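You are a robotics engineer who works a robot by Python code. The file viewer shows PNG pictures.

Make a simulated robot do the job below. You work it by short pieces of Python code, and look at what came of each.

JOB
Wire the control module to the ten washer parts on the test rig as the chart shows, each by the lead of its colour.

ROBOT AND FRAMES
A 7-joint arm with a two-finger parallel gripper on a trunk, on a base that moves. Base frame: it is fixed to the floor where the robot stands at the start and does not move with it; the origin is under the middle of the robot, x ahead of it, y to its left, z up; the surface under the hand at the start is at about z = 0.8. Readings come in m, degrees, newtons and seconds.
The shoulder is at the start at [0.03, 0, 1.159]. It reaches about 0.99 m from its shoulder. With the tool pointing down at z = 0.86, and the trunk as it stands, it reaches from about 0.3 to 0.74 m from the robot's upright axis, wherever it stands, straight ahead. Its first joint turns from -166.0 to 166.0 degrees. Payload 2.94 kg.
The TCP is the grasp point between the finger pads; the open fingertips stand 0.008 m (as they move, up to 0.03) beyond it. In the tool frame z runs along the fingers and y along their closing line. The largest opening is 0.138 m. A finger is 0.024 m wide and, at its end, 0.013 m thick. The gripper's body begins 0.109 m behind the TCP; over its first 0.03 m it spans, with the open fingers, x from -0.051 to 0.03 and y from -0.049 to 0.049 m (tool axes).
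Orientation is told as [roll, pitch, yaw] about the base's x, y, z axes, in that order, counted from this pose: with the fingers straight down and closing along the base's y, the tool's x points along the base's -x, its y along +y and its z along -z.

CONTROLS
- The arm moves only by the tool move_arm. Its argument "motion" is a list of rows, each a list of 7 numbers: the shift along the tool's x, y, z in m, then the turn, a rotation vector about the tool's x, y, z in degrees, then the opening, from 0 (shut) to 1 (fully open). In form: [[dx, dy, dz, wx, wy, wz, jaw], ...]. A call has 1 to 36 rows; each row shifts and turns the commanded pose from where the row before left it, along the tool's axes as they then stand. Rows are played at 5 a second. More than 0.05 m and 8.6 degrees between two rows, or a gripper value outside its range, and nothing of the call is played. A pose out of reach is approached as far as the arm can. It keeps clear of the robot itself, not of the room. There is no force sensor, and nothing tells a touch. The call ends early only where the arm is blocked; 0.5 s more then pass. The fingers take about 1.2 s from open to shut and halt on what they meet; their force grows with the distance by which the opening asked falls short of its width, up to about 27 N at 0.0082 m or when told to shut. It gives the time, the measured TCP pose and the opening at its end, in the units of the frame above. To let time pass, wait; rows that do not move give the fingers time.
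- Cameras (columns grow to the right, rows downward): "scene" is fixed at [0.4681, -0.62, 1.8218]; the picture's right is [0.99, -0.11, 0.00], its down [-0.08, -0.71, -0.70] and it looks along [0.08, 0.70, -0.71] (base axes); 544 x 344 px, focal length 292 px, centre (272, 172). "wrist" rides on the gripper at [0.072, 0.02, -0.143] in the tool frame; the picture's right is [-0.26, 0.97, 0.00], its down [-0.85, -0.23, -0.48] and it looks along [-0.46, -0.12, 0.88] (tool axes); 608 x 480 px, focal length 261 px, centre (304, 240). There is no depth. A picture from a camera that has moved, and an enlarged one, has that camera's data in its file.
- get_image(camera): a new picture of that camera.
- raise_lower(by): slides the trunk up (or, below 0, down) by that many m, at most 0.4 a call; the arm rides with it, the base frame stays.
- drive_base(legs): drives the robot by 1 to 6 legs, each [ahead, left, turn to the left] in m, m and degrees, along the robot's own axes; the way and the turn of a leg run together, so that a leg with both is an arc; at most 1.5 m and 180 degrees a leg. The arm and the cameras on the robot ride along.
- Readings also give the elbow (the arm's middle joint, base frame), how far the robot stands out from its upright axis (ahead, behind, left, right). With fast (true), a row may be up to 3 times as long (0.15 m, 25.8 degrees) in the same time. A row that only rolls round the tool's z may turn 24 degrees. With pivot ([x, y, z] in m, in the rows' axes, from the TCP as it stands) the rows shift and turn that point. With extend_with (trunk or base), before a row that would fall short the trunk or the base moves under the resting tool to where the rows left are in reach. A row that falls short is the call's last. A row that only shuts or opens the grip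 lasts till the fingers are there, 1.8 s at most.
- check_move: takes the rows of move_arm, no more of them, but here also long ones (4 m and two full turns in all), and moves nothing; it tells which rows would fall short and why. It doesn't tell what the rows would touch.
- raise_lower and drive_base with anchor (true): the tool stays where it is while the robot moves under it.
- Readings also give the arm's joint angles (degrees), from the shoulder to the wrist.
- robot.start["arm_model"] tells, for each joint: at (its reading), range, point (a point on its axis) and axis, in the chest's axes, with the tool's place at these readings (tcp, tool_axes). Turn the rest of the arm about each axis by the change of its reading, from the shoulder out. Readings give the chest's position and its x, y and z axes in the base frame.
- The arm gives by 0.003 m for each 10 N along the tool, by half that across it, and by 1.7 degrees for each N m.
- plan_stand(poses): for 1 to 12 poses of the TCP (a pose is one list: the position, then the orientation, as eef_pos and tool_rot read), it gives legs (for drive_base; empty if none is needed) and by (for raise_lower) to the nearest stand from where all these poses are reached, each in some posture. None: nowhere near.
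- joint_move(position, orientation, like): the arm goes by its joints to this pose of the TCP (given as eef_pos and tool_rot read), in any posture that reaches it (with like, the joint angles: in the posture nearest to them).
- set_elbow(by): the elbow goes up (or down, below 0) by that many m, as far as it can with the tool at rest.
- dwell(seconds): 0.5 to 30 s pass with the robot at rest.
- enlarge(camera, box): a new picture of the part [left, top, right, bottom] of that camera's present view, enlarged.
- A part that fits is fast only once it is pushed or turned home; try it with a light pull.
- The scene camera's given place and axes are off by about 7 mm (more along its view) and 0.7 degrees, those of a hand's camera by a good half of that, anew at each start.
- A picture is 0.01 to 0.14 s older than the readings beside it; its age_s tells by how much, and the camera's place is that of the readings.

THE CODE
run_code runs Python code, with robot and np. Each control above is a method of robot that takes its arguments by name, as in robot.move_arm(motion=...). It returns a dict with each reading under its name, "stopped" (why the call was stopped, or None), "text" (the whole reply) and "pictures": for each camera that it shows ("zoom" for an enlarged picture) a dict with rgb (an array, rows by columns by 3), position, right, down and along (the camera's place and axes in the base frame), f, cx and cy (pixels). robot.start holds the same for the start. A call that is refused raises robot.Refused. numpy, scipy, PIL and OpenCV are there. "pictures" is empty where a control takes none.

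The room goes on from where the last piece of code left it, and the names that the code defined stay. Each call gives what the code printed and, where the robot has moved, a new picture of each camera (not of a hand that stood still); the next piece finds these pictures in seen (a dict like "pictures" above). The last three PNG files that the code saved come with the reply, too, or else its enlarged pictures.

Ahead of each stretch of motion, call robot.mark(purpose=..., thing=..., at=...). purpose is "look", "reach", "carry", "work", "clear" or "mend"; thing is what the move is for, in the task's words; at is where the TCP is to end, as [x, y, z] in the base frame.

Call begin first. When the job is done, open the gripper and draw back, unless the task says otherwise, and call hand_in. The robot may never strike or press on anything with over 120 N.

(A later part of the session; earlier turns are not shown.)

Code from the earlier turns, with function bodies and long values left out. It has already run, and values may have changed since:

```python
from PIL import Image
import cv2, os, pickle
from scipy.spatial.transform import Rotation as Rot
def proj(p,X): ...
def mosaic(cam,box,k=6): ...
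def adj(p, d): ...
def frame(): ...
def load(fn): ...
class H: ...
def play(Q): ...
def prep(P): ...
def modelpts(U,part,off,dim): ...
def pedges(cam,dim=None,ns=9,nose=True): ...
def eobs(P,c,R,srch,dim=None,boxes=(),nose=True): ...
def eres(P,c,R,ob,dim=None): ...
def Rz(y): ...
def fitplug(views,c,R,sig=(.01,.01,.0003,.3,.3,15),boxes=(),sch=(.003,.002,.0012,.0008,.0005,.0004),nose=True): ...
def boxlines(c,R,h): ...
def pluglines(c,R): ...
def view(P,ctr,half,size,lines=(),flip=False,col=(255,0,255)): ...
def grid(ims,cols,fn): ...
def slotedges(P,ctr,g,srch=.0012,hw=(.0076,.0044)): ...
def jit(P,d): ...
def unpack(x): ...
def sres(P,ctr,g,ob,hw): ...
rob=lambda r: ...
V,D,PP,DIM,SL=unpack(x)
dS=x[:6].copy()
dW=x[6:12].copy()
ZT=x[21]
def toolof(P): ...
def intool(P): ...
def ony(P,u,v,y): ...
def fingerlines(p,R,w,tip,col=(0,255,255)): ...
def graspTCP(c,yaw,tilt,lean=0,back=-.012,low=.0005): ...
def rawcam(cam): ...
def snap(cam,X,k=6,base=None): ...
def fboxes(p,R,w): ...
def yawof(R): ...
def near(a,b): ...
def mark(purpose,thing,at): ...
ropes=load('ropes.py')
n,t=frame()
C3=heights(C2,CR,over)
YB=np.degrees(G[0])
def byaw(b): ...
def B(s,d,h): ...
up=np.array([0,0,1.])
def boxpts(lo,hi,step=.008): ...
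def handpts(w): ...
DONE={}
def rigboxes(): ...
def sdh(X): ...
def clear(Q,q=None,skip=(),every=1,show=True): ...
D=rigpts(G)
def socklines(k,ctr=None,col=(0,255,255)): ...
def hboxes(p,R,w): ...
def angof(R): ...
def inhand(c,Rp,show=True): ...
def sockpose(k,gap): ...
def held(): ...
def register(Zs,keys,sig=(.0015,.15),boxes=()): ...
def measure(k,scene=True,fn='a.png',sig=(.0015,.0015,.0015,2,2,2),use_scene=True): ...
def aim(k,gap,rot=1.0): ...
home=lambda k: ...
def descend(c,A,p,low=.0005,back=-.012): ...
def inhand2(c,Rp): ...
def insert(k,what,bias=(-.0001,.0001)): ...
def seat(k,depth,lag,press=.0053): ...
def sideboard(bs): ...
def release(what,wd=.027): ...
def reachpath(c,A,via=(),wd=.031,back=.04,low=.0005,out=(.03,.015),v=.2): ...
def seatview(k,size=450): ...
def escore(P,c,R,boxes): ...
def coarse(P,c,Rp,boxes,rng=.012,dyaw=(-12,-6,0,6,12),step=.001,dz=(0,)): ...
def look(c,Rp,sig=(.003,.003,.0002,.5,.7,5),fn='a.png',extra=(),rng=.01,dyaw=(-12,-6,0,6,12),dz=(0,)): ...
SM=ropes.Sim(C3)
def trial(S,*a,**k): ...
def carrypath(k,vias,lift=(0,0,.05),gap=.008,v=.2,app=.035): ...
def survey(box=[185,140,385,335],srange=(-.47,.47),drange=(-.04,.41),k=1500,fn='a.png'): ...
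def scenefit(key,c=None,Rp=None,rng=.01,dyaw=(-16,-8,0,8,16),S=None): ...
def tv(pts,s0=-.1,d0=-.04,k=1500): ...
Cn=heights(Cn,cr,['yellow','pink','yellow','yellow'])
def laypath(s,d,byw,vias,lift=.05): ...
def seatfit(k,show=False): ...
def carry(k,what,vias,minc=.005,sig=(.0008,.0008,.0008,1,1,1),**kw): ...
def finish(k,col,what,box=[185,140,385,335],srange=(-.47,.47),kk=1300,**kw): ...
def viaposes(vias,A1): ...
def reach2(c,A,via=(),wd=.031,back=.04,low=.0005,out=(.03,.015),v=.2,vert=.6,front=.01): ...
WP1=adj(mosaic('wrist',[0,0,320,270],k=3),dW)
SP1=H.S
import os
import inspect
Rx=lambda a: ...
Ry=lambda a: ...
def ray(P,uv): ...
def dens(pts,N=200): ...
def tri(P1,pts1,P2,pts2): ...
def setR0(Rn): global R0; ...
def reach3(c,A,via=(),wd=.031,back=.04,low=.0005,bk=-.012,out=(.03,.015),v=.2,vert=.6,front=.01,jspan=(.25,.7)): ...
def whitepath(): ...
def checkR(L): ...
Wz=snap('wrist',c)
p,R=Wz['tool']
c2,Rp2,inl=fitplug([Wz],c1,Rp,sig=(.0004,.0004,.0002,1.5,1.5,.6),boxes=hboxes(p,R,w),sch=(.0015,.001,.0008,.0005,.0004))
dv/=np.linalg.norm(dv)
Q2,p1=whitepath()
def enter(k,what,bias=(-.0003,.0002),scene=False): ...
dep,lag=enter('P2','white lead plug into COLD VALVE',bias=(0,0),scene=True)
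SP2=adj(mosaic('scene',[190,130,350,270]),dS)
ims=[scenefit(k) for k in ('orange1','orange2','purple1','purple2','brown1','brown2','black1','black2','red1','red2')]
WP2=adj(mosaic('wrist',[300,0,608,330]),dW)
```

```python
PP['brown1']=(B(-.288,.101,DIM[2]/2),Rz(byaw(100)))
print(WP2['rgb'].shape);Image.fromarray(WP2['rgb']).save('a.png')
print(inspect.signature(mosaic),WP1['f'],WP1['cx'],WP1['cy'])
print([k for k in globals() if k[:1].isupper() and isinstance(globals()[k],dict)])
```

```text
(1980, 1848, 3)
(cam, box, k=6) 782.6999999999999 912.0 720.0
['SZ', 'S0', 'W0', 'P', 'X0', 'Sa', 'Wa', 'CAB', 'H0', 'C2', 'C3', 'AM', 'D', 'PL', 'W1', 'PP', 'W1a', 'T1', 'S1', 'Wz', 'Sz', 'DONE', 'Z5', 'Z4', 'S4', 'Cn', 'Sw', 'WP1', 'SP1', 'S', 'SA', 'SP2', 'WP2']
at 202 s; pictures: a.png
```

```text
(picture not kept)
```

```python
Zs=[snap('wrist',D['P3']),snap('wrist',D['M1']),snap('wrist',D['M2']),snap('wrist',D['M3'])]
Zs,x,info=register(Zs,['P3']);print(x.round(2),info);ims=[]
for k,Z in zip(('M1','M2','M3'),Zs[1:]):
    S=snap('scene',D[k])
    for V in ([Z],[Z,S]):
        c,R,inl=fitplug(V,D[k]-n*DIM[0]/2,Rz(YB),sig=(.0015,.0015,.0002 if len(V)==1 else .001,1,1,1),nose=False,sch=(.0015,.001,.0008,.0006,.0004))
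        e=c+R[:,0]*DIM[0]/2-D[k];print(k,'right %.2f up %.2f out %.2f'%(e@t*1e3,e[2]*1e3,-e@n*1e3),inl)
    ims+=[view(Z,D[k]-.006*n,.026,450,pluglines(D[k]-n*DIM[0]/2,Rz(YB))[:12]+socklines(k)[4:])]
for k in ('M1','M2','M3'): ims.append(view(snap('scene',D[k]),D[k]-.006*n,.026,450))
grid(ims,3,'a.png')
f_=960/1600
Wl=tri(WP2,[(200,915),(500,695),(830,470),(1100,300),(1380,10)],SP2,np.array([(790,25),(740,60),(660,150),(590,245),(530,335),(470,405),(400,460)])*f_)
print(np.c_[sdh(Wl[:,:3]),Wl[:,3]].round(3))
Wm=tri(WP2,[(900,300),(1000,160),(1100,70),(1180,0)],SP2,np.array([(890,322),(840,350),(790,383),(720,412),(600,420),(480,428),(440,438)])*f_)
print(np.c_[sdh(Wm[:,:3]),Wm[:,3]].round(3))
```

```text
[ 1.14 -1.46 -0.03 -0.    0.    0.02] {'P3': 24}
M1 right 0.40 up 0.07 out -1.14 [(29, 59)]
M1 right 0.29 up 0.17 out 0.16 [(25, 60), (55, 58)]
M2 right -0.83 up 0.36 out -0.15 [(46, 59)]
M2 right -0.07 up -0.16 out 0.12 [(34, 60), (53, 58)]
M3 right 0.37 up 0.12 out -1.32 [(12, 61)]
M3 right 0.03 up 0.18 out -0.02 [(6, 61), (55, 59)]
[[-0.293  0.093  0.196  0.   ]
 [-0.294  0.112  0.176  0.001]
 [-0.295  0.125  0.161  0.   ]
 [-0.296  0.132  0.151  0.   ]
 [-0.294  0.141  0.144  0.   ]]
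[[-0.215  0.04   0.104  0.   ]
 [-0.216  0.055  0.1    0.   ]
 [-0.218  0.064  0.095  0.   ]
 [-0.219  0.069  0.091  0.   ]]
at 202 s; pictures: a.png
```

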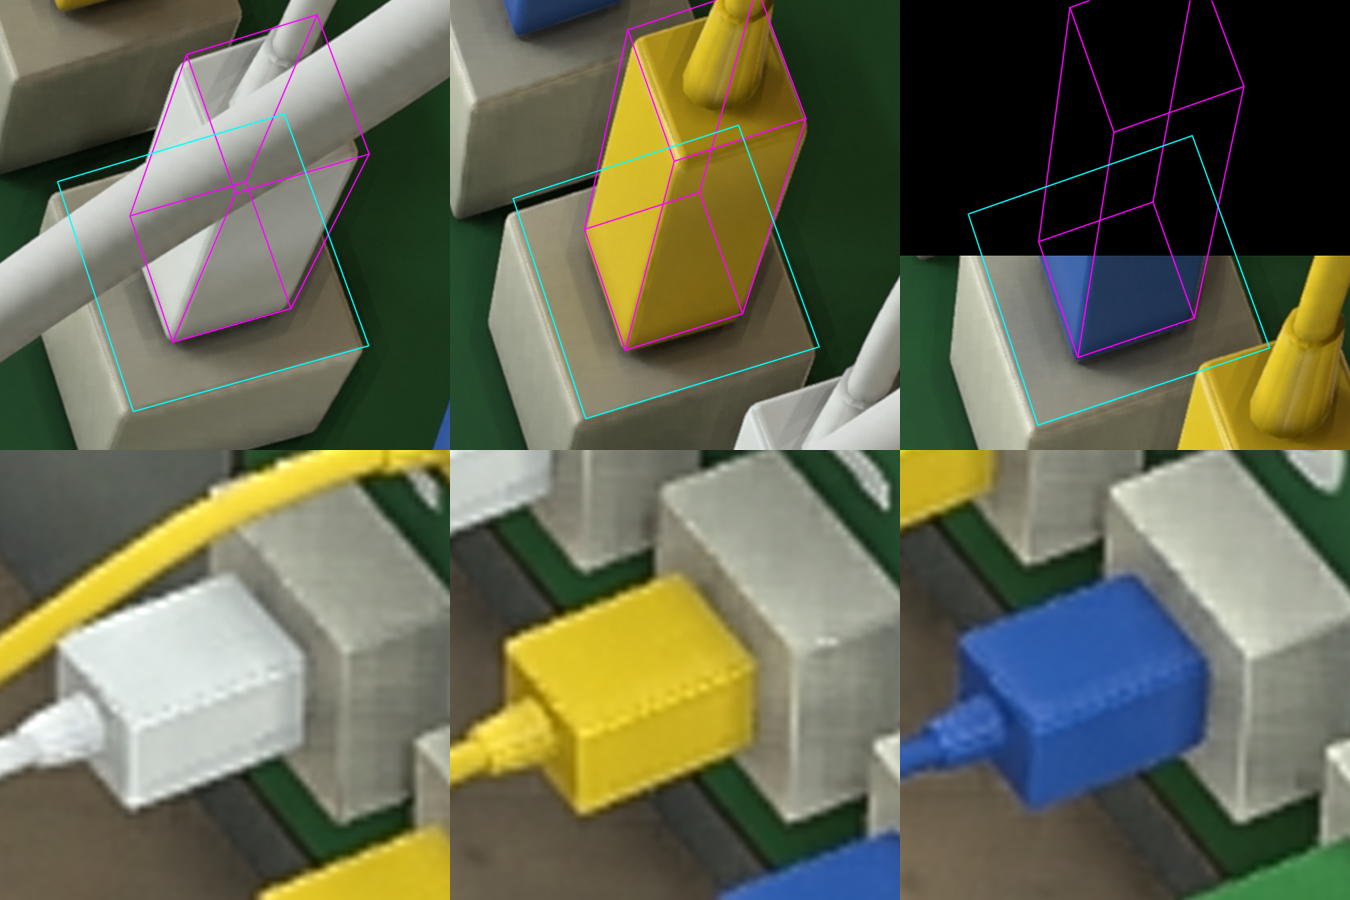

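```python
import time
print(os.cpu_count())
print(type(SM),[k for k in ('SM','trial','load','CAB','Cn','C2','C3') if k in globals()])
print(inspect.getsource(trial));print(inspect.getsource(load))
print({k:(v.shape,round(float(np.linalg.norm(np.diff(v,axis=0),axis=1).sum()),3)) for k,v in Cn.items()})
print({k:(v.shape,round(float(np.linalg.norm(np.diff(v,axis=0),axis=1).sum()),3)) for k,v in C3.items()})
print(C3['orange'][[0,1,-2,-1]])
import shutil;print(shutil.which('gcc'),shutil.which('cc'),shutil.which('g++'))
try:
    import numba;print('numba')
except Exception as e: print(e)
import mujoco;print(mujoco.__version__)
```

```text
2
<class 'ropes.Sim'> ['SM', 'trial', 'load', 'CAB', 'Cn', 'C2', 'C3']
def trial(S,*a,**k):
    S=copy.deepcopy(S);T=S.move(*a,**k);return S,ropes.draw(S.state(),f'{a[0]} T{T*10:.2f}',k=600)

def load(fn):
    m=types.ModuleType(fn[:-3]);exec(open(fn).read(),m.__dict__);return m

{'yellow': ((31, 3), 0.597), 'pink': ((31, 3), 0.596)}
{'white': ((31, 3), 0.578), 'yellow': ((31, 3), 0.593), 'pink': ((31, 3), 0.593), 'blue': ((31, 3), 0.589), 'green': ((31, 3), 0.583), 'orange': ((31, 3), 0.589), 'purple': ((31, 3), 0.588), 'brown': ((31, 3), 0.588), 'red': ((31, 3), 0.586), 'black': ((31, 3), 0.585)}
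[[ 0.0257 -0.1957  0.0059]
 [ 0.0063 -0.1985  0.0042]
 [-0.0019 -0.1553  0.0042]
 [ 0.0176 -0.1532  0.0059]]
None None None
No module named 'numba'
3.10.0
at 202 s; pictures: none, as the robot has not moved
```

```python
src=open('ropes.py').read().replace('kb[[1,-2]]=40;kb[[2,-3]]=2','kb[[1,-2]]=max(3,40*(.036/Lg)**3*1.5);kb[[2,-3]]=1.5')
open('ropes2.py','w').write(src);rp2=load('ropes2.py')
def simxy(a): a=np.array(a,float);return a*[1,-1,1]
def loopinit(kM,kP,mid,L=.592):
    m=sdh(D[kM][None])[0];p=sdh(D[kP][None])[0]
    def cv(k):
        M_=np.array(mid,float);ctr=(m+p)/2+[0,.05,0];M_=ctr+(M_-ctr)*[1,k,1]
        P=np.vstack([m+[0,.031,0],m+[0,.047,0],M_,p+[0,.047,0],p+[0,.031,0]]);return dens(P,120)
    ks=np.linspace(.3,2,60);Ls=[np.linalg.norm(np.diff(cv(k),axis=0),axis=1).sum() for k in ks]
    return simxy(cv(np.interp(L,Ls,ks)))
def toB(X): return np.array([B(x[0],-x[1],x[2]) for x in X])
SF=adj(mosaic('scene',[190,110,385,320]),dS);im=SF['rgb'].copy()
t0=time.time()
for Lg,col in ((.036,(255,0,0)),(.05,(0,255,0)),(.065,(0,0,255))):
    C={'pink':loopinit('M10','P9',[(.24,.12,.06),(.31,.19,.02),(.35,.22,.03),(.34,.19,.08),(.31,.12,.16)]),'white':loopinit('M1','P2',[(-.22,.12,.07),(-.24,.22,.06),(-.29,.26,.04),(-.3,.2,.08),(-.294,.12,.16)])}
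    S_=rp2.Sim(C,Lg=Lg,fixed=('pink1','pink2','white1','white2'));S_.run(1.5)
    for k in C:
        X=S_.curve(k);cv2.polylines(im,[proj(SF,toB(X)).astype(np.int32)],False,col,1,cv2.LINE_AA)
    print(Lg,(S_.curve('white')[::-1][:14:2]*[1,-1,1]).round(3).tolist(),time.time()-t0)
Image.fromarray(im).save('a.png')
```

```text
0.036 [[-0.294, 0.041, 0.224], [-0.294, 0.055, 0.199], [-0.295, 0.059, 0.17], [-0.295, 0.061, 0.14], [-0.296, 0.064, 0.111], [-0.297, 0.068, 0.082], [-0.298, 0.075, 0.053]] 0.16653037071228027
0.05 [[-0.294, 0.041, 0.224], [-0.295, 0.061, 0.204], [-0.297, 0.069, 0.176], [-0.3, 0.073, 0.147], [-0.302, 0.076, 0.117], [-0.306, 0.081, 0.088], [-0.309, 0.089, 0.06]] 0.3319699764251709
0.065 [[-0.294, 0.041, 0.224], [-0.293, 0.061, 0.206], [-0.288, 0.067, 0.186], [-0.283, 0.069, 0.172], [-0.279, 0.07, 0.162], [-0.275, 0.07, 0.154], [-0.271, 0.071, 0.146]] 0.6125209331512451
at 202 s; pictures: a.png
```

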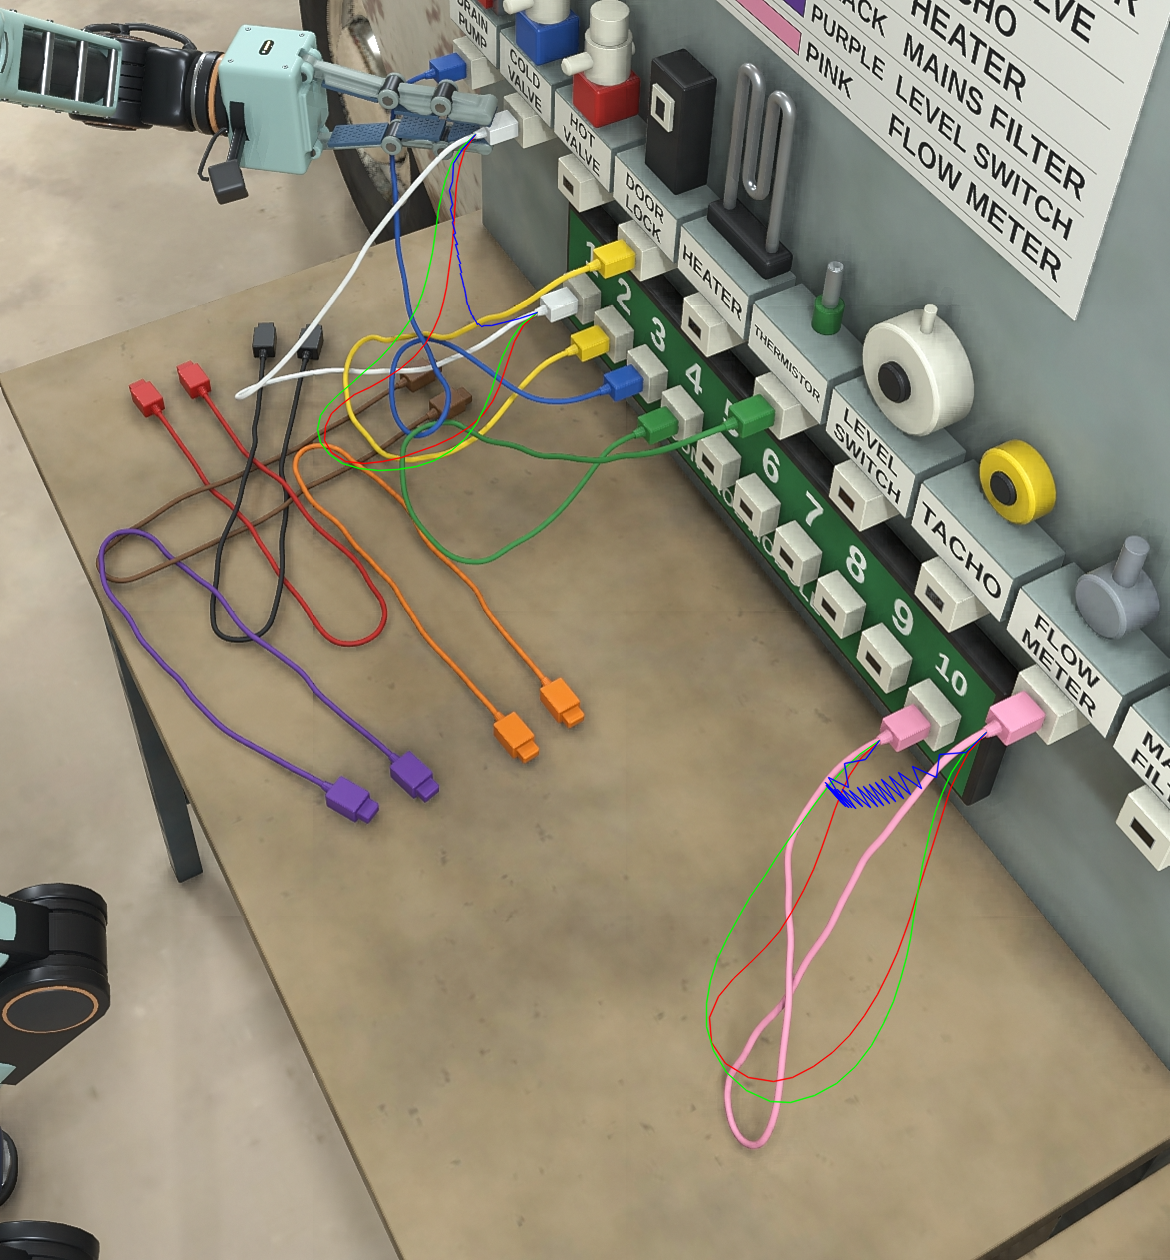

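```python
open('rods.py','w').write('''
import numpy as np, cv2
from scipy.linalg.lapack import dgtsv
from scipy.spatial import cKDTree
from scipy.spatial.transform import Rotation as Rot
COL=dict(white=(250,250,250),yellow=(245,215,40),blue=(50,100,220),green=(40,140,60),red=(215,45,45),orange=(255,140,30),brown=(125,80,50),black=(40,40,40),purple=(120,60,180),pink=(250,150,190))
MS=dict(white=1,yellow=2,blue=3,green=4,red=5,orange=6,brown=7,black=8,purple=9,pink=10)
PS=dict(white=2,yellow=4,blue=1,green=6,red=3,orange=8,brown=5,black=10,purple=7,pink=9)
def rs(P,n):
    L=np.r_[0,np.cumsum(np.linalg.norm(np.diff(P,axis=0),axis=1))];ll=np.linspace(0,L[-1],n)
    return np.stack([np.interp(ll,L,P[:,i]) for i in range(3)],1)
def cr(a,b): return a[:,[1,2,0]]*b[:,[2,0,1]]-a[:,[2,0,1]]*b[:,[1,2,0]]
def dot(p,q): return np.einsum('ij,ij->i',p,q)
def unit(a): return a/np.sqrt(dot(a,a))[:,None]
class Sim:
    drive=None
    def __init__(s,C,Lg=.12,mu=.6,muc=.4,mplug=.008,lam=.02,seed=0,gj=.8,N=31):
        s.keys=list(C);s.n=n=N+4;X=[]
        for k,P in C.items():
            P=rs(P,N);a=P[0]-P[1];a[2]=0;a/=np.linalg.norm(a);b=P[-1]-P[-2];b[2]=0;b/=np.linalg.norm(b)
            X.append(np.vstack([P[0]+a*.034,P[0]+a*.017,P,P[-1]+b*.017,P[-1]+b*.034]))
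        s.x=np.vstack(X);K=len(C);s.x[:,:2]+=np.random.RandomState(seed).randn(K*n,2)*1e-4;s.v=s.x*0
        m=np.full(n,lam*.02);m[[0,1,-1,-2]]=mplug*.42;m[[2,-3]]=mplug*.16;s.m=np.tile(m,K);s.w=1/s.m
        rad=np.full(n,.002);rad[[0,1,-1,-2]]=.0067;rad[[2,-3]]=.003;s.rad=np.tile(rad,K)
        kb=np.ones(n);kb[[0,-1]]=0;kb[[1,-2]]=5;kb[[2,-3]]=1.5;s.k0=lam*9.81*Lg**3/.02;s.kb=(np.tile(kb,K)*s.k0)[1:-1,None];s.gj=gj
        s.ok=np.tile(np.r_[np.ones(n-1),0],K)[:-1]>0;s.l0=np.linalg.norm(np.diff(s.x,axis=0),axis=1)
        s.seg=np.nonzero(s.ok)[0];s.mu=mu;s.muc=muc;s.dt=min(.001,.0006*(.12/Lg)**1.5);s.t=0;s.tens=np.zeros(K*n-1)
        e=unit(np.diff(s.x,axis=0));s.u=unit(np.array([0,0,1.])-e*e[:,2:]);R=s.frames(e);s.Qb=R[:-1].transpose(0,2,1)@R[1:];s.om=np.zeros(K*n-1)
        I=np.ones(n);I[[0,1,-2,-3]]=5;s.Iw=1/(np.tile(I,K)[:-1]*4*s.k0*(s.dt/.9)**2)*s.ok;s.pe=np.array([o*n+j for o in range(K) for j in (0,n-2)]);s.mg=mplug*9.81
        s.tau0=None;s.free=s.ok*1.
    def frames(s,e): return np.stack([e,cr(s.u,e),s.u],2)
    def idx(s,p):
        o=s.keys.index(p[:-1])*s.n
        return o+np.array([0,1,2]) if p[-1]=='1' else o+s.n-1-np.array([0,1,2])
    def edg(s,p):
        o=s.keys.index(p[:-1])*s.n
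        return o+np.array([0,1]) if p[-1]=='1' else o+s.n-2-np.array([0,1])
    def narrow(s):
        x=s.x
        if s.t%32==0:
            mid=(x[s.seg]+x[s.seg+1])/2;pr=cKDTree(mid).query_pairs(.036,output_type='ndarray');a=s.seg[pr[:,0]];b=s.seg[pr[:,1]];k=abs(a-b)>2;s.ca,s.cb=a[k],b[k]
        a,b=s.ca,s.cb;d1=x[a+1]-x[a];d2=x[b+1]-x[b];rr=x[a]-x[b]
        A=dot(d1,d1);E=dot(d2,d2);B=dot(d1,d2);Cc=dot(d1,rr);F=dot(d2,rr)
        u=np.clip((B*F-Cc*E)/(A*E-B*B+1e-14),0,1);v=np.clip((B*u+F)/E,0,1);u=np.clip((B*v-Cc)/A,0,1)
        dv=rr+d1*u[:,None]-d2*v[:,None];dist=np.sqrt(dot(dv,dv))+1e-9
        R=s.rad[a]*(1-u)+s.rad[a+1]*u+s.rad[b]*(1-v)+s.rad[b+1]*v;k=dist<R+.0015
        s.I=np.stack([a,a+1,b,b+1],1)[k];s.Wt=np.stack([1-u,u,v-1,-v],1)[k];s.nn=(dv/dist[:,None])[k];s.R=R[k]
        s.den=(s.Wt**2*s.w[s.I]).sum(1)+1e-9
    def step(s):
        dt=s.dt;x0=s.x
        if s.t%4==0: s.narrow()
        s.t+=1
        e=x0[1:]-x0[:-1];l=np.sqrt(dot(e,e));e/=l[:,None];s.u=unit(s.u-e*dot(s.u,e)[:,None]);R=s.frames(e)
        M=R[1:]@(R[:-1]@s.Qb).transpose(0,2,1);ax=(M[:,[2,0,1],[1,2,0]]-M[:,[1,2,0],[2,0,1]])*.5
        ax*=np.sqrt(4/np.maximum(1+np.einsum('ijj->i',M),.2))[:,None];tau=ax*s.kb
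        tm=e[1:]+e[:-1];tau-=(1-s.gj)*tm*(dot(tm,tau)/(dot(tm,tm)+1e-9))[:,None]
        if s.tau0 is None: s.tau0=tau
        td=tau+(tau-s.tau0)*.8;s.tau0=tau
        T=np.zeros_like(e);T[:-1]+=td;T[1:]-=td;f=cr(T,e)/l[:,None];F=np.zeros_like(x0);F[1:]+=f;F[:-1]-=f
        tw=dot(T,e);pe=s.pe;ro=np.arctan2(R[pe,2,1],R[pe,2,2]);ro=(ro+np.pi/2)%np.pi-np.pi/2;a=np.abs(ro)
        on=(x0[pe,2]+x0[pe+1,2])<.018
        tw[pe]-=on*s.mg*np.sign(ro)*(.009*np.cos(a)-.0067*np.sin(a))*np.minimum(1,np.minimum(a,np.pi/2-a)/.08)
        s.om=(s.om*.985+tw*s.Iw*dt)*s.free;s.u=s.u-R[:,:,1]*(s.om*dt)[:,None]
        F[:,2]-=s.m*9.81;v=s.v*(1-6*dt)+F*(s.w*dt)[:,None];x=x0+v*dt
        if s.drive is not None: x[s.drive[0]]=s.drive[1];s.u[s.drive[2]]=s.drive[3]
        w=s.w
        e=x[1:]-x[:-1];l=np.sqrt(dot(e,e));e/=l[:,None];e*=s.ok[:,None]
        off=-w[1:-1]*dot(e[1:],e[:-1]);lam=dgtsv(off,w[1:]+w[:-1]+2e-4/dt**2,off,(l-s.l0)*s.ok)[3]
        s.tens=.99*s.tens+.01*lam/dt**2
        g=e*lam[:,None];x[:-1]+=g*w[:-1,None];x[1:]-=g*w[1:,None]
        if len(s.R):
            rel=np.einsum('ij,ijk->ik',s.Wt,x[s.I]);pen=np.maximum(s.R-dot(rel,s.nn),0)
            mv=rel-np.einsum('ij,ijk->ik',s.Wt,x0[s.I]);mv-=s.nn*dot(mv,s.nn)[:,None]
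            ml=np.sqrt(dot(mv,mv))+1e-12
            cor=(s.nn*pen[:,None]-mv*np.minimum(1,s.muc*pen/ml)[:,None])/s.den[:,None]
            act=np.abs(s.Wt)*(pen>0)[:,None];cnt=np.bincount(s.I.ravel(),act.ravel(),len(x));cor/=np.maximum(1,cnt[s.I].max(1))[:,None]
            D=s.Wt[:,:,None]*cor[:,None,:]
            for j in range(3): x[:,j]+=np.bincount(s.I.ravel(),D[:,:,j].ravel(),len(x))*w
        on=(x[:,1]>-.405)&(abs(x[:,0])<.46)&(x[:,2]>-.004)&(w>0)
        pen=np.maximum(s.rad-x[:,2],0)*on;x[:,2]+=pen;mv=x[:,:2]-x0[:,:2];ml=np.hypot(mv[:,0],mv[:,1])+1e-12
        x[:,:2]-=mv*np.minimum(1,s.mu*pen/ml)[:,None]
        np.minimum(x[:,1],np.where((x[:,2]>.05)&(w>0),.0,.037),out=x[:,1])
        s.v=(x-x0)/dt;s.x=x
    def run(s,T):
        for _ in range(int(T/s.dt)): s.step()
    def curve(s,k): o=s.keys.index(k)*s.n;return s.x[o+2:o+s.n-2].copy()
    def pose(s,p):
        a,b,c=s.x[s.idx(p)];x=(a-b)/np.linalg.norm(a-b);u=s.u[s.edg(p)[0]];u=u-x*(u@x);u/=np.linalg.norm(u);return b+x*.002,np.stack([x,np.cross(u,x),u],1)
    def state(s): return {k:(s.curve(k),s.pose(k+'1'),s.pose(k+'2')) for k in s.keys}
    def move(s,p,to,via=(),yaw=None,turn=0,h=0.06,speed=0.2,roll=0,cut=-80):
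        k=p[:-1];x,R=s.pose(p);I=s.idx(p);E=s.edg(p);s.w[I]=0;s.free[E]=0
        y0,p0,r0=Rot.from_matrix(R).as_euler('ZYX');r1=np.round(r0/np.pi)*np.pi+np.radians(roll)
        if to=='M': e=np.array([(MS[k]-5.5)*.048,-.012,.1045])
        elif to=='P': e=np.array([(PS[k]-5.5)*.084,-.022,.2245])
        else: e=np.array([to[0],-to[1],.0068])
        sock=isinstance(to,str);y1=np.pi/2 if sock else np.radians(yaw)
        wr=lambda y:(y-np.radians(cut))%(2*np.pi)
        dy=wr(y1)-wr(y0)+turn*2*np.pi
        W=[x,x+[0,0,h]]+[np.array([v[0],-v[1],v[2]]) for v in via]+([e+[0,-.05,0],e] if sock else [e+[0,0,h],e])
        W=np.array(W);L=np.r_[0,np.cumsum(np.linalg.norm(np.diff(W,axis=0),axis=1))]
        T=max(L[-1]/speed,abs(dy)/1.2+.6);n=int(T/s.dt);mx=0
        u=np.linspace(0,1,n+1);l=L[-1]*(u-np.sin(2*np.pi*u)/(2*np.pi)*.6);a=np.clip((l-L[1]*.8)/(L[-2]-L[1]*.8),0,1)
        Pp=np.stack([np.interp(l,L,W[:,j]) for j in range(3)],1);RR=Rot.from_euler('ZYX',np.stack([y0+dy*a,p0*(1-a),r0+(r1-r0)*a],1)).as_matrix()
        o=np.array([.015,-.002,-.019])[:,None]
        for i in range(n+1):
            s.drive=(I,Pp[i]+o*RR[i,:,0],E,RR[i,:,2]);s.step()
            if i%50==0: mx=max(mx,np.r_[s.tens,0].reshape(-1,s.n)[:,4:-5].max())
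        s.drive=None
        if not sock: s.w[I]=1/s.m[I];s.free[E]=1
        s.run(.6)
        return mx
''')
rods=load('rods.py');im=SF['rgb'].copy();im1=SP1['rgb'].copy();t0=time.time()
print({k:(v[0].round(3),v[-1].round(3)) for k,v in C3.items() if k in('pink','white','green','blue','yellow')})
for Lg,col in ((.08,(255,0,0)),(.11,(0,255,0)),(.14,(0,0,255))):
    S_=rods.Sim({'white':C3['white']},Lg=Lg);S_.run(.3)
    S_.move('white2','M',via=[(.1,.22,.2),(-.12,.14,.2)]);x,R=S_.pose('white1')
    print(Lg,x.round(3),Rot.from_matrix(R).as_euler('ZYX',degrees=True).round())
    cv2.polylines(im1,[proj(SP1,toB(S_.curve('white'))).astype(np.int32)],False,col,1,cv2.LINE_AA)
    S_.move('white1','P',via=[(.16,.26,.22),(-.05,.21,.31),(-.24,.14,.28)])
    cv2.polylines(im,[proj(SF,toB(S_.curve('white'))).astype(np.int32)],False,col,1,cv2.LINE_AA)
    print((S_.curve('white')[::2]*[1,-1,1]).round(3).tolist(),time.time()-t0)
Image.fromarray(im[:800,:900]).save('a.png');Image.fromarray(im1).save('b.png')
```

```text
{'white': (array([ 0.32 , -0.306,  0.006]), array([ 0.337, -0.266,  0.006])), 'yellow': (array([ 0.18 , -0.294,  0.006]), array([ 0.16 , -0.254,  0.006])), 'pink': (array([ 0.219, -0.325,  0.006]), array([ 0.259, -0.322,  0.006])), 'blue': (array([ 0.303, -0.095,  0.006]), array([ 0.298, -0.051,  0.006])), 'green': (array([-0.099, -0.094,  0.006]), array([-0.106, -0.053,  0.006]))}
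0.08 [ 0.275 -0.295  0.007] [-24.  -4. 176.]
[[-0.294, 0.028, 0.224], [-0.295, 0.061, 0.205], [-0.293, 0.082, 0.173], [-0.289, 0.1, 0.14], [-0.287, 0.113, 0.103], [-0.28, 0.132, 0.07], [-0.269, 0.148, 0.037], [-0.253, 0.17, 0.01], [-0.274, 0.198, 0.002], [-0.304, 0.175, 0.002], [-0.314, 0.139, 0.006], [-0.295, 0.109, 0.021], [-0.269, 0.09, 0.042], [-0.246, 0.074, 0.068], [-0.226, 0.052, 0.092], [-0.216, 0.018, 0.104]] 1.605489730834961
0.11 [ 0.246 -0.274  0.007] [-24.   0.   1.]
[[-0.294, 0.028, 0.224], [-0.297, 0.062, 0.207], [-0.304, 0.09, 0.181], [-0.313, 0.112, 0.151], [-0.317, 0.136, 0.121], [-0.326, 0.158, 0.091], [-0.332, 0.186, 0.065], [-0.345, 0.213, 0.041], [-0.372, 0.197, 0.025], [-0.357, 0.163, 0.032], [-0.33, 0.138, 0.042], [-0.297, 0.126, 0.057], [-0.264, 0.111, 0.072], [-0.24, 0.087, 0.088], [-0.223, 0.055, 0.1], [-0.216, 0.018, 0.104]] 3.8166704177856445
0.14 [ 0.247 -0.271  0.008] [-34.   6.  90.]
[[-0.294, 0.028, 0.224], [-0.294, 0.065, 0.212], [-0.297, 0.098, 0.192], [-0.301, 0.128, 0.168], [-0.298, 0.158, 0.144], [-0.301, 0.187, 0.12], [-0.301, 0.219, 0.098], [-0.309, 0.251, 0.079], [-0.34, 0.242, 0.067], [-0.333, 0.205, 0.074], [-0.314, 0.173, 0.081], [-0.285, 0.149, 0.089], [-0.258, 0.123, 0.096], [-0.237, 0.091, 0.102], [-0.222, 0.056, 0.104], [-0.216, 0.018, 0.104]] 7.174825191497803
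at 202 s; pictures: a.png, b.png
```

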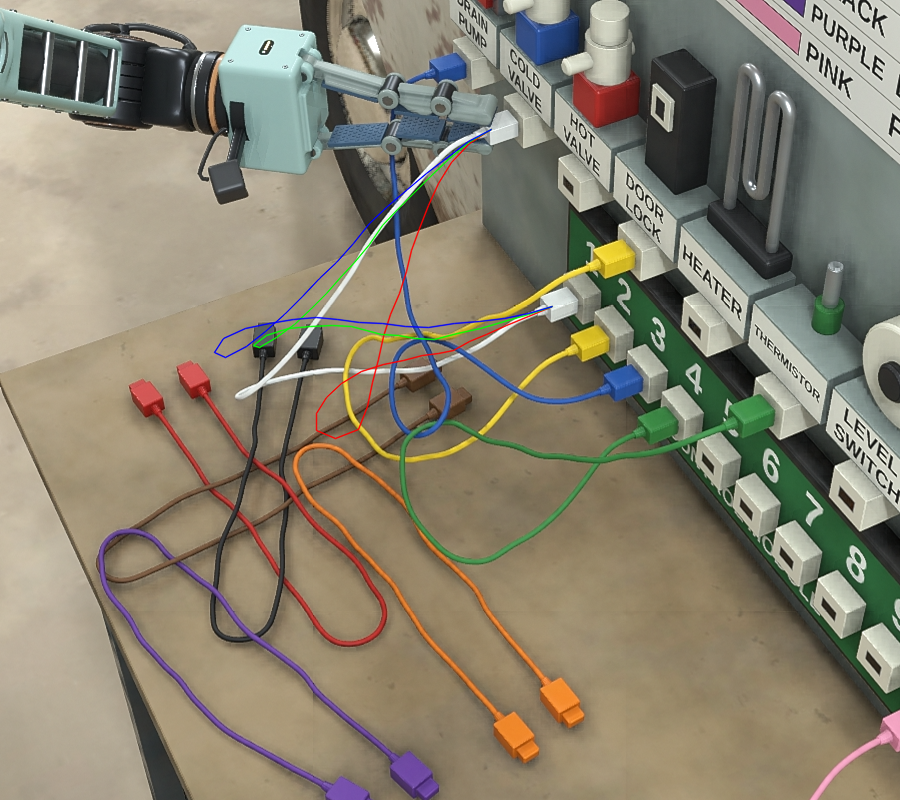

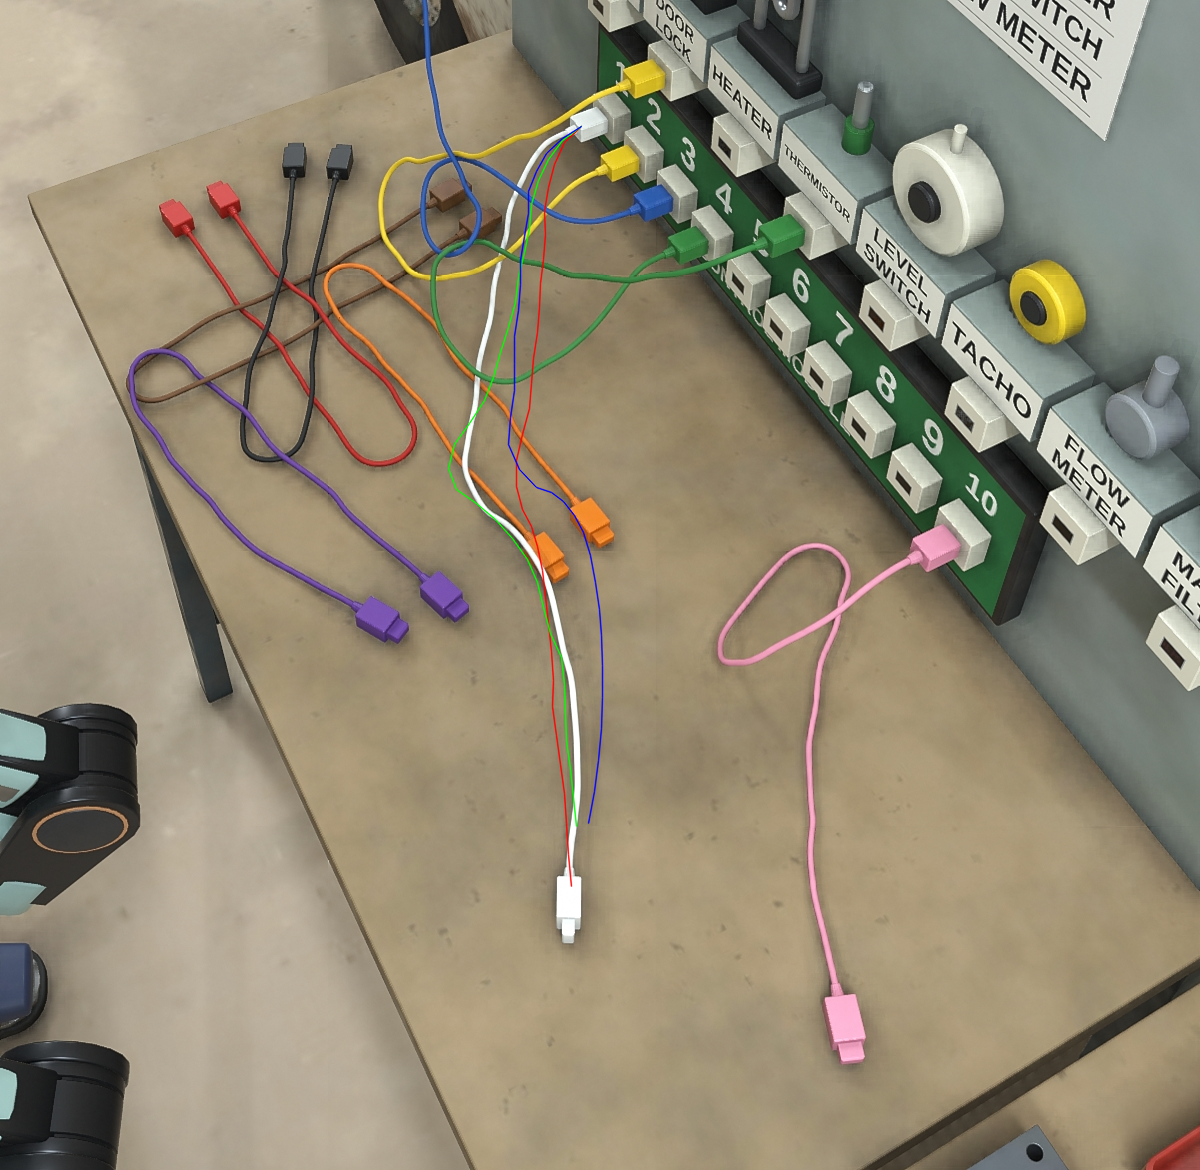

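```python
import copy
LEFT=('orange','purple','brown','red','black')
def mkS(Lg=.12,mplug=.012,seed=0,**kw):
    Sw_=rods.Sim({'white':C3['white']},Lg=Lg,mplug=mplug,**kw);Sw_.run(.3)
    Sw_.move('white2','M',via=[(.1,.22,.2),(-.12,.14,.2)]);x,R=Sw_.pose('white1');ro=Rot.from_matrix(R).as_euler('ZYX',degrees=True)[2]
    Sw_.move('white1','P',via=[(.16,.26,.22),(-.05,.21,.31),(-.24,.14,.28)],roll=-180*round(ro/180))
    S_=rods.Sim({k:C3[k] for k in ('white',)+LEFT},Lg=Lg,mplug=mplug,seed=seed,**kw);N=Sw_.n
    S_.x[:N]=Sw_.x;S_.w[:N]=Sw_.w;S_.u[:N-1]=Sw_.u;S_.free[:N-1]=Sw_.free;S_.x[3:N-3,2]+=.005;S_.run(.5);return S_
def rdraw(S_,title,k=640):
    st=S_.state();im=ropes.draw(st,title,k=k)
    for c_,(P,a,b) in st.items():
        m=P[len(P)//2]
        if m[2]>.015: cv2.putText(im,'%d'%(m[2]*100),(int((m[0]+.5)*k)+4,int((.08-m[1])*k)+12),0,.35,(0,0,0),1)
    return im
def plan(S_,moves,cols=3,fn='a.png',first=False):
    S_=copy.deepcopy(S_);ims=[rdraw(S_,'start')] if first else [];Ss=[]
    for mv in moves:
        T=S_.move(*mv[:2],**(mv[2] if len(mv)>2 else {}));ims.append(rdraw(S_,f'{mv[0]}->{mv[1]} T{T:.2f}'));Ss.append(copy.deepcopy(S_))
    if fn: grid(ims,cols,fn)
    return Ss,ims
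t0=time.time();SR=mkS();print(time.time()-t0)
MV=[('orange2','M',dict(via=[(.035,.11,.1)])),('purple2','M',dict(via=[(.11,.19,.12)])),('black1','M',dict(via=[(-.33,.32,.12),(-.1,.3,.2),(.08,.16,.18)])),('red2','M',dict(via=[(-.25,.32,.15),(-.05,.2,.18)])),('brown1','M',dict(via=[(-.25,.25,.08),(-.05,.25,.18)]))]
Ss,_=plan(SR,MV,first=True);print(time.time()-t0)
```

```text
2.780579090118408
11.548126935958862
at 202 s; pictures: a.png
```

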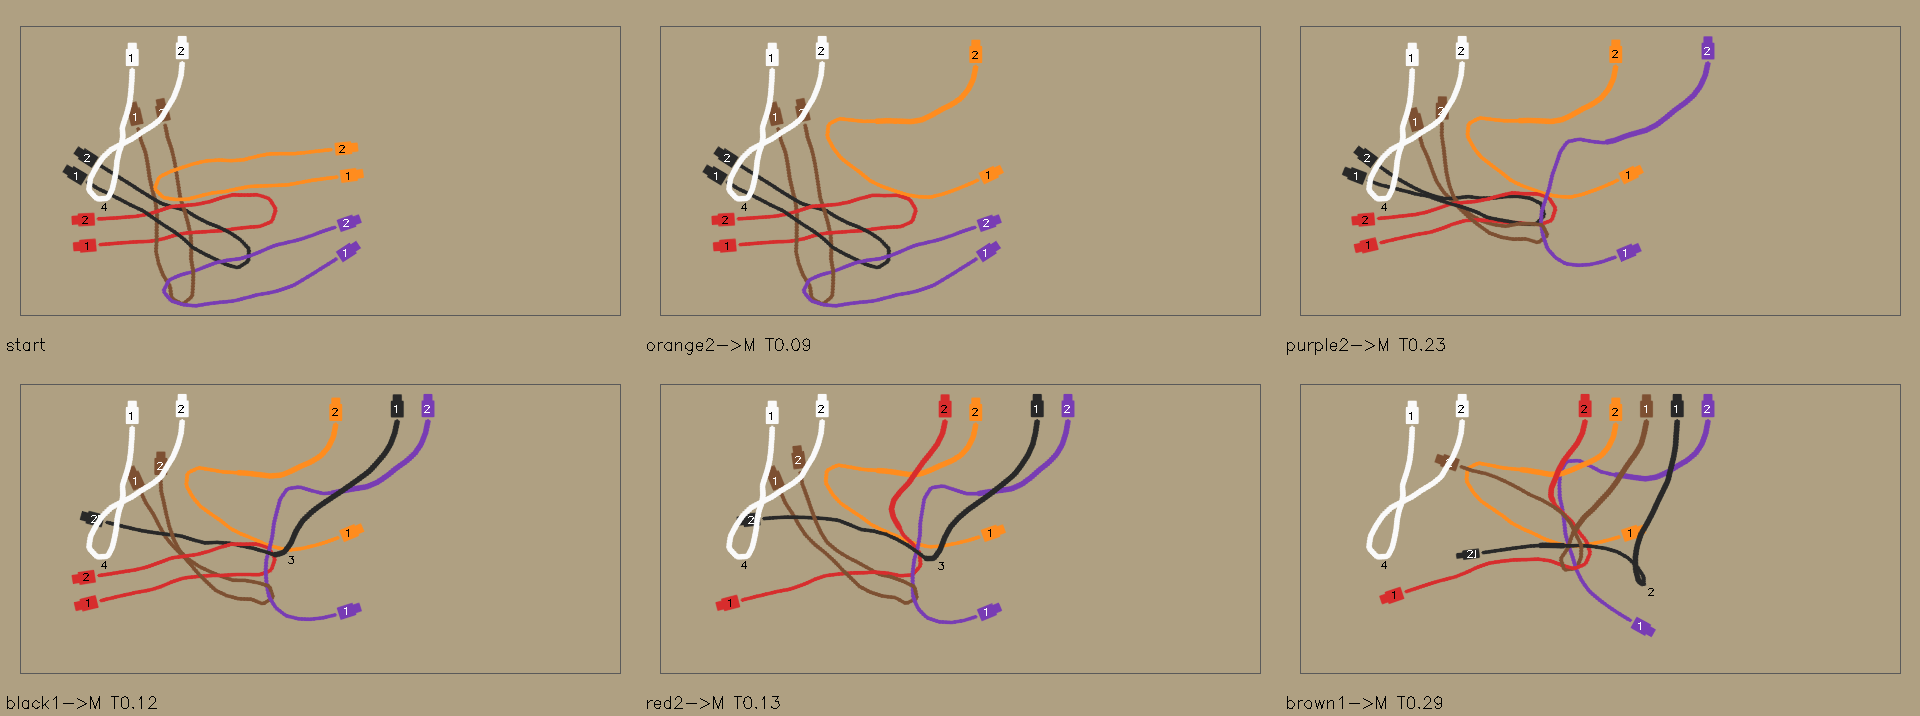

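```python
def P3(X): return np.c_[sdh(X[:,:3]),X[:,3]].round(3)
print('blue M3',P3(tri(WP1,[(130,515),(88,450),(130,345),(200,280),(245,205),(260,130),(240,80),(170,48),(90,33),(0,58)],SP1,[(632,211),(590,221),(550,213),(500,177),(455,158),(432,170),(424,200),(428,238),(450,255),(468,248)])).tolist())
print('blue P1',P3(tri(WP1,[(0,195),(40,225),(90,240),(150,222),(255,207),(350,222)],SP1,[(425,0),(430,80),(450,145),(470,190),(478,215),(472,240),(455,254)])).tolist())
print('yel M2',P3(tri(WP1,[(230,450),(150,360),(100,290),(65,210),(52,120),(60,50),(80,0)],SP1,[(600,170),(565,188),(535,222),(505,255),(470,273),(430,277),(400,258)])).tolist())
print('green',P3(tri(WP1,[(0,140),(12,190),(0,240)],SP1,[(433,290),(440,258),(470,240),(500,250),(550,268)])).tolist())
```

```text
blue M3 [[-0.122, 0.056, 0.105, 0.0], [-0.136, 0.079, 0.108, 0.0], [-0.185, 0.103, 0.116, 0.0], [-0.213, 0.11, 0.11, 0.0], [-0.234, 0.12, 0.102, 0.0], [-0.208, 0.125, 0.028, 0.0], [-0.24, 0.14, 0.076, 0.0], [-0.224, 0.149, 0.067, 0.0], [-0.204, 0.157, 0.061, 0.001], [-0.184, 0.158, 0.07, 0.0]]
blue P1 [[-0.166, 0.137, 0.086, 0.0], [-0.173, 0.129, 0.092, 0.0], [-0.193, 0.125, 0.106, 0.0], [-0.191, 0.12, 0.079, 0.0], [-0.208, 0.112, 0.058, 0.0], [-0.274, 0.115, 0.133, 0.0]]
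yel M2 [[-0.167, 0.063, 0.099, 0.0], [-0.159, 0.09, 0.085, 0.0], [-0.155, 0.109, 0.073, 0.0], [-0.157, 0.127, 0.061, 0.0], [-0.168, 0.144, 0.05, 0.0], [-0.18, 0.156, 0.042, 0.0], [-0.191, 0.163, 0.034, 0.0]]
green [[-0.173, 0.146, 0.079, 0.0], [-0.167, 0.136, 0.083, 0.0], [-0.154, 0.128, 0.085, 0.0]]
at 202 s; pictures: none, as the robot has not moved
```

```python
def onray(pts):
    pts=np.array(pts,float);d=ray(SP2,pts[:,:2]*f_);X=SP2['position']+d*((ZT+pts[:,2]-SP2['position'][2])/d[:,2])[:,None];return sdh(X)
TR=dict(
 yellow=[(945,384,.1045),(900,410,.095),(855,460,.075),(805,520,.052),(750,552,.042),(690,565,.03),(650,560,.024),(610,525,.018),(582,480,.018),(576,420,.03),(592,378,.047),(622,362,.065),(660,362,.085),(700,357,.107),(750,360,.132),(810,332,.16),(860,315,.185),(920,272,.21),(975,246,.2245)],
 blue=[(995,454,.1045),(930,469,.106),(880,460,.11),(830,432,.116),(780,392,.114),(740,372,.108),(710,366,.102),(680,375,.092),(658,405,.08),(653,460,.065),(662,500,.061),(690,525,.07),(720,520,.085),(742,495,.098),(745,450,.11),(725,410,.12),(700,360,.13),(680,310,.142),(665,220,.165),(657,100,.205)],
 green=[(1052,525,.1045),(1020,545,.098),(995,580,.085),(950,645,.055),(900,690,.035),(830,730,.02),(790,738,.017),(740,722,.02),(695,680,.03),(674,620,.045),(672,560,.06),(695,518,.075),(740,503,.083),(775,510,.09),(820,535,.11),(900,555,.14),(990,568,.175),(1060,560,.195),(1130,543,.213),(1200,516,.2245)],
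 white=[(888,322,.1045),(840,350,.095),(790,383,.082),(720,412,.068),(600,420,.05),(480,428,.036),(440,440,.04),(402,462,.068),(440,437,.094),(470,405,.103),(530,335,.122),(590,245,.15),(660,150,.185),(740,60,.215),(785,28,.2245)])
LO={}
for k,v in TR.items():
    X=onray(v);m=sdh(D['M%d'%rods.MS[k]][None])[0];p=sdh(D['P%d'%rods.PS[k]][None])[0]
    X=np.vstack([m+[0,.031,0],X[1:-1] if k!='blue' else np.vstack([X[1:],[-.378,.052,.223]]),p+[0,.031,0]]);LO[k]=simxy(dens(X,150))
    print(k,np.linalg.norm(np.diff(LO[k],axis=0),axis=1).sum().round(3),np.linalg.norm(np.diff(C3[k],axis=0),axis=1).sum().round(3))
camS=simxy(sdh(SP2['position'][None])[0])
def place(S_,k,curve,mend,tw):
    N=S_.n;o=S_.keys.index(k)*N;P=rods.rs(curve if mend==1 else curve[::-1],N-4);y=np.array([0,.017,0])
    X=np.vstack([P[0]+2*y,P[0]+y,P,P[-1]+y,P[-1]+2*y]);S_.x[o:o+N]=X;e=rods.unit(np.diff(X,axis=0));u=[np.array([0,0,1.])]
    for j in range(1,N-1): a=u[-1]-(u[-1]@e[j])/(1+e[j-1]@e[j])*(e[j-1]+e[j]);u.append(a/np.linalg.norm(a))
    u=np.array(u);z=np.array([0,0,1.]);ang=np.arctan2(np.cross(u[-1],z)@e[-1],u[-1]@z)+2*np.pi*tw;th=ang*np.clip((np.arange(N-1)-1)/(N-4),0,1)
    S_.u[o:o+N-1]=u*np.cos(th)[:,None]+np.cross(e,u)*np.sin(th)[:,None]
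    for p in (k+'1',k+'2'): S_.w[S_.idx(p)]=0;S_.free[S_.edg(p)]=0
    return X
def tether(S_,tg,T,kk=3.):
    "pull the loops toward their traced lines (hard across the camera's view, soft along it)"
    I=np.concatenate([S_.keys.index(k)*S_.n+np.arange(3,S_.n-3) for k in tg]);X=np.vstack([v[3:-3] for v in tg.values()]);d=rods.unit(X-camS)
    for _ in range(int(T/S_.dt)):
        e=X-S_.x[I];e-=.85*d*rods.dot(e,d)[:,None];S_.v[I]+=e*kk*S_.w[I,None]*S_.dt;S_.step()
    e=X-S_.x[I];return np.sqrt((np.cross(e,d)**2).sum(1).mean())
BEST={}
for k in LO:
    res=[]
    for mend in (1,2):
        for tw in (-1,0,1):
            S_=rods.Sim({k:C3[k]},Lg=.12,mplug=.012);X=place(S_,k,LO[k],mend,tw);res.append((round(1e3*tether(S_,{k:X},.6,kk=.3),1),mend,tw))
    print(k,sorted(res));BEST[k]=min(res)[1:]
```

```text
yellow 0.576 0.593
blue 0.616 0.589
green 0.593 0.583
white 0.57 0.578
yellow [(np.float64(5.1), 2, 0), (np.float64(8.7), 1, 0), (np.float64(13.0), 2, 1), (np.float64(15.4), 1, 1), (np.float64(16.5), 1, -1), (np.float64(19.8), 2, -1)]
blue [(np.float64(16.8), 1, -1), (np.float64(17.9), 2, -1), (np.float64(22.8), 2, 1), (np.float64(24.1), 2, 0), (np.float64(24.2), 1, 1), (np.float64(25.3), 1, 0)]
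green [(np.float64(10.8), 2, 0), (np.float64(11.2), 1, 0), (np.float64(11.8), 1, -1), (np.float64(17.1), 2, -1), (np.float64(18.8), 2, 1), (np.float64(20.6), 1, 1)]
white [(np.float64(6.1), 2, 0), (np.float64(7.0), 1, 0), (np.float64(14.7), 2, -1), (np.float64(15.4), 2, 1), (np.float64(15.7), 1, -1), (np.float64(17.3), 1, 1)]
at 202 s; pictures: none, as the robot has not moved
```

```python
BEST['green']=(2,0)
def mkS(Lg=.12,mplug=.012,seed=0,best=None,**kw):
    best=best or BEST
    S_=rods.Sim({k:C3[k] for k in tuple(LO)+LEFT},Lg=Lg,mplug=mplug,seed=seed,**kw)
    tg={k:place(S_,k,LO[k],*best[k]) for k in LO};tether(S_,tg,.3,kk=8);tether(S_,tg,.3,kk=1);S_.run(1.);return S_
def overlay(S_,P,keys=None):
    im=P['rgb'].copy()
    for k in keys or S_.keys: cv2.polylines(im,[proj(P,toB(S_.curve(k))).astype(np.int32)],False,tuple(int(.6*u) for u in rods.COL[k]),2,cv2.LINE_AA)
    return im
ims=[]
for b in ((1,-1),(2,-1),(2,0),(2,1)):
    S_=mkS(best=dict(BEST,blue=b));ims.append(overlay(S_,SP2)[:560])
grid(ims,2,'a.png')
```

```text
at 202 s; pictures: a.png
```

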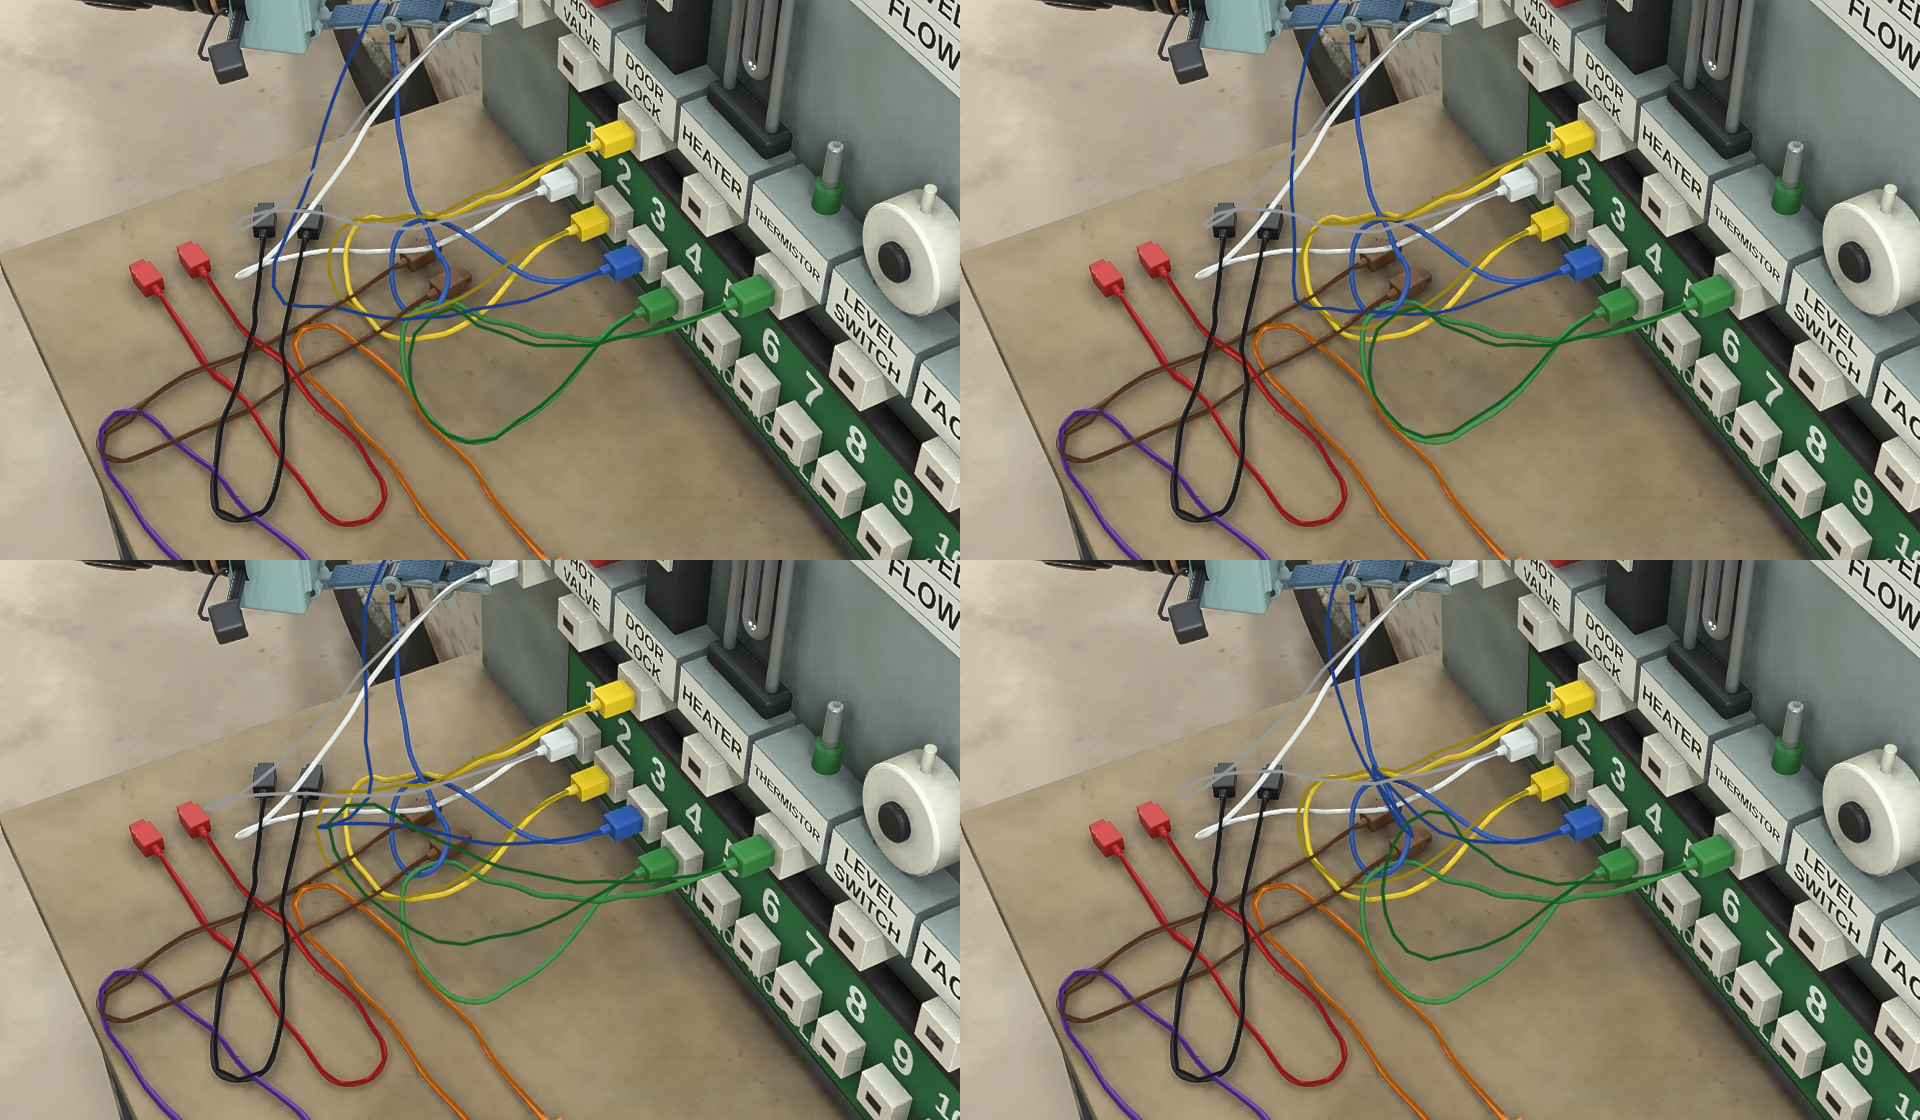

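```python
def mkS(Lg=.12,mplug=.012,seed=0,loops=('white','yellow','green'),**kw):
    S_=rods.Sim({k:C3[k] for k in tuple(loops)+LEFT},Lg=Lg,mplug=mplug,seed=seed,**kw)
    tg={k:place(S_,k,LO[k],*BEST[k]) for k in loops};tether(S_,tg,.3,kk=8);tether(S_,tg,.3,kk=1);S_.run(.6);return S_
def autovia(S_,p,to,wide=0):
    x,R=S_.pose(p);s,d=x[0],-x[1];k=p[:-1]
    st,ht=((rods.MS[k]-5.5)*.048,.1045) if to=='M' else ((rods.PS[k]-5.5)*.084,.2245);via=[];h=.06
    if s<-.2 and d<.27:
        h=.02 if s>-.35 else .04;via+=[(s+.02,.31,.05)]
    if s<-.12: via+=[((s+st)/2-.03+wide,.31,.18+wide*.3),(st-.02+wide*.7,.17,ht+.08)]
    else: via+=[((s+2*st)/3,max(.11,d*.55),ht+.03)]
    return dict(via=via,h=h)
SR=mkS();ims=[];t0=time.time()
for p,to in (('red1','M'),('red1','P'),('red2','M'),('black1','M'),('black2','M'),('black2','P'),('black1','P'),('purple1','M'),('purple2','M')):
    Ss,im=plan(SR,[(p,to,autovia(SR,p,to))],fn=None);ims+=im
grid(ims,3,'a.png');print(time.time()-t0)
```

```text
21.405203342437744
at 202 s; pictures: a.png
```

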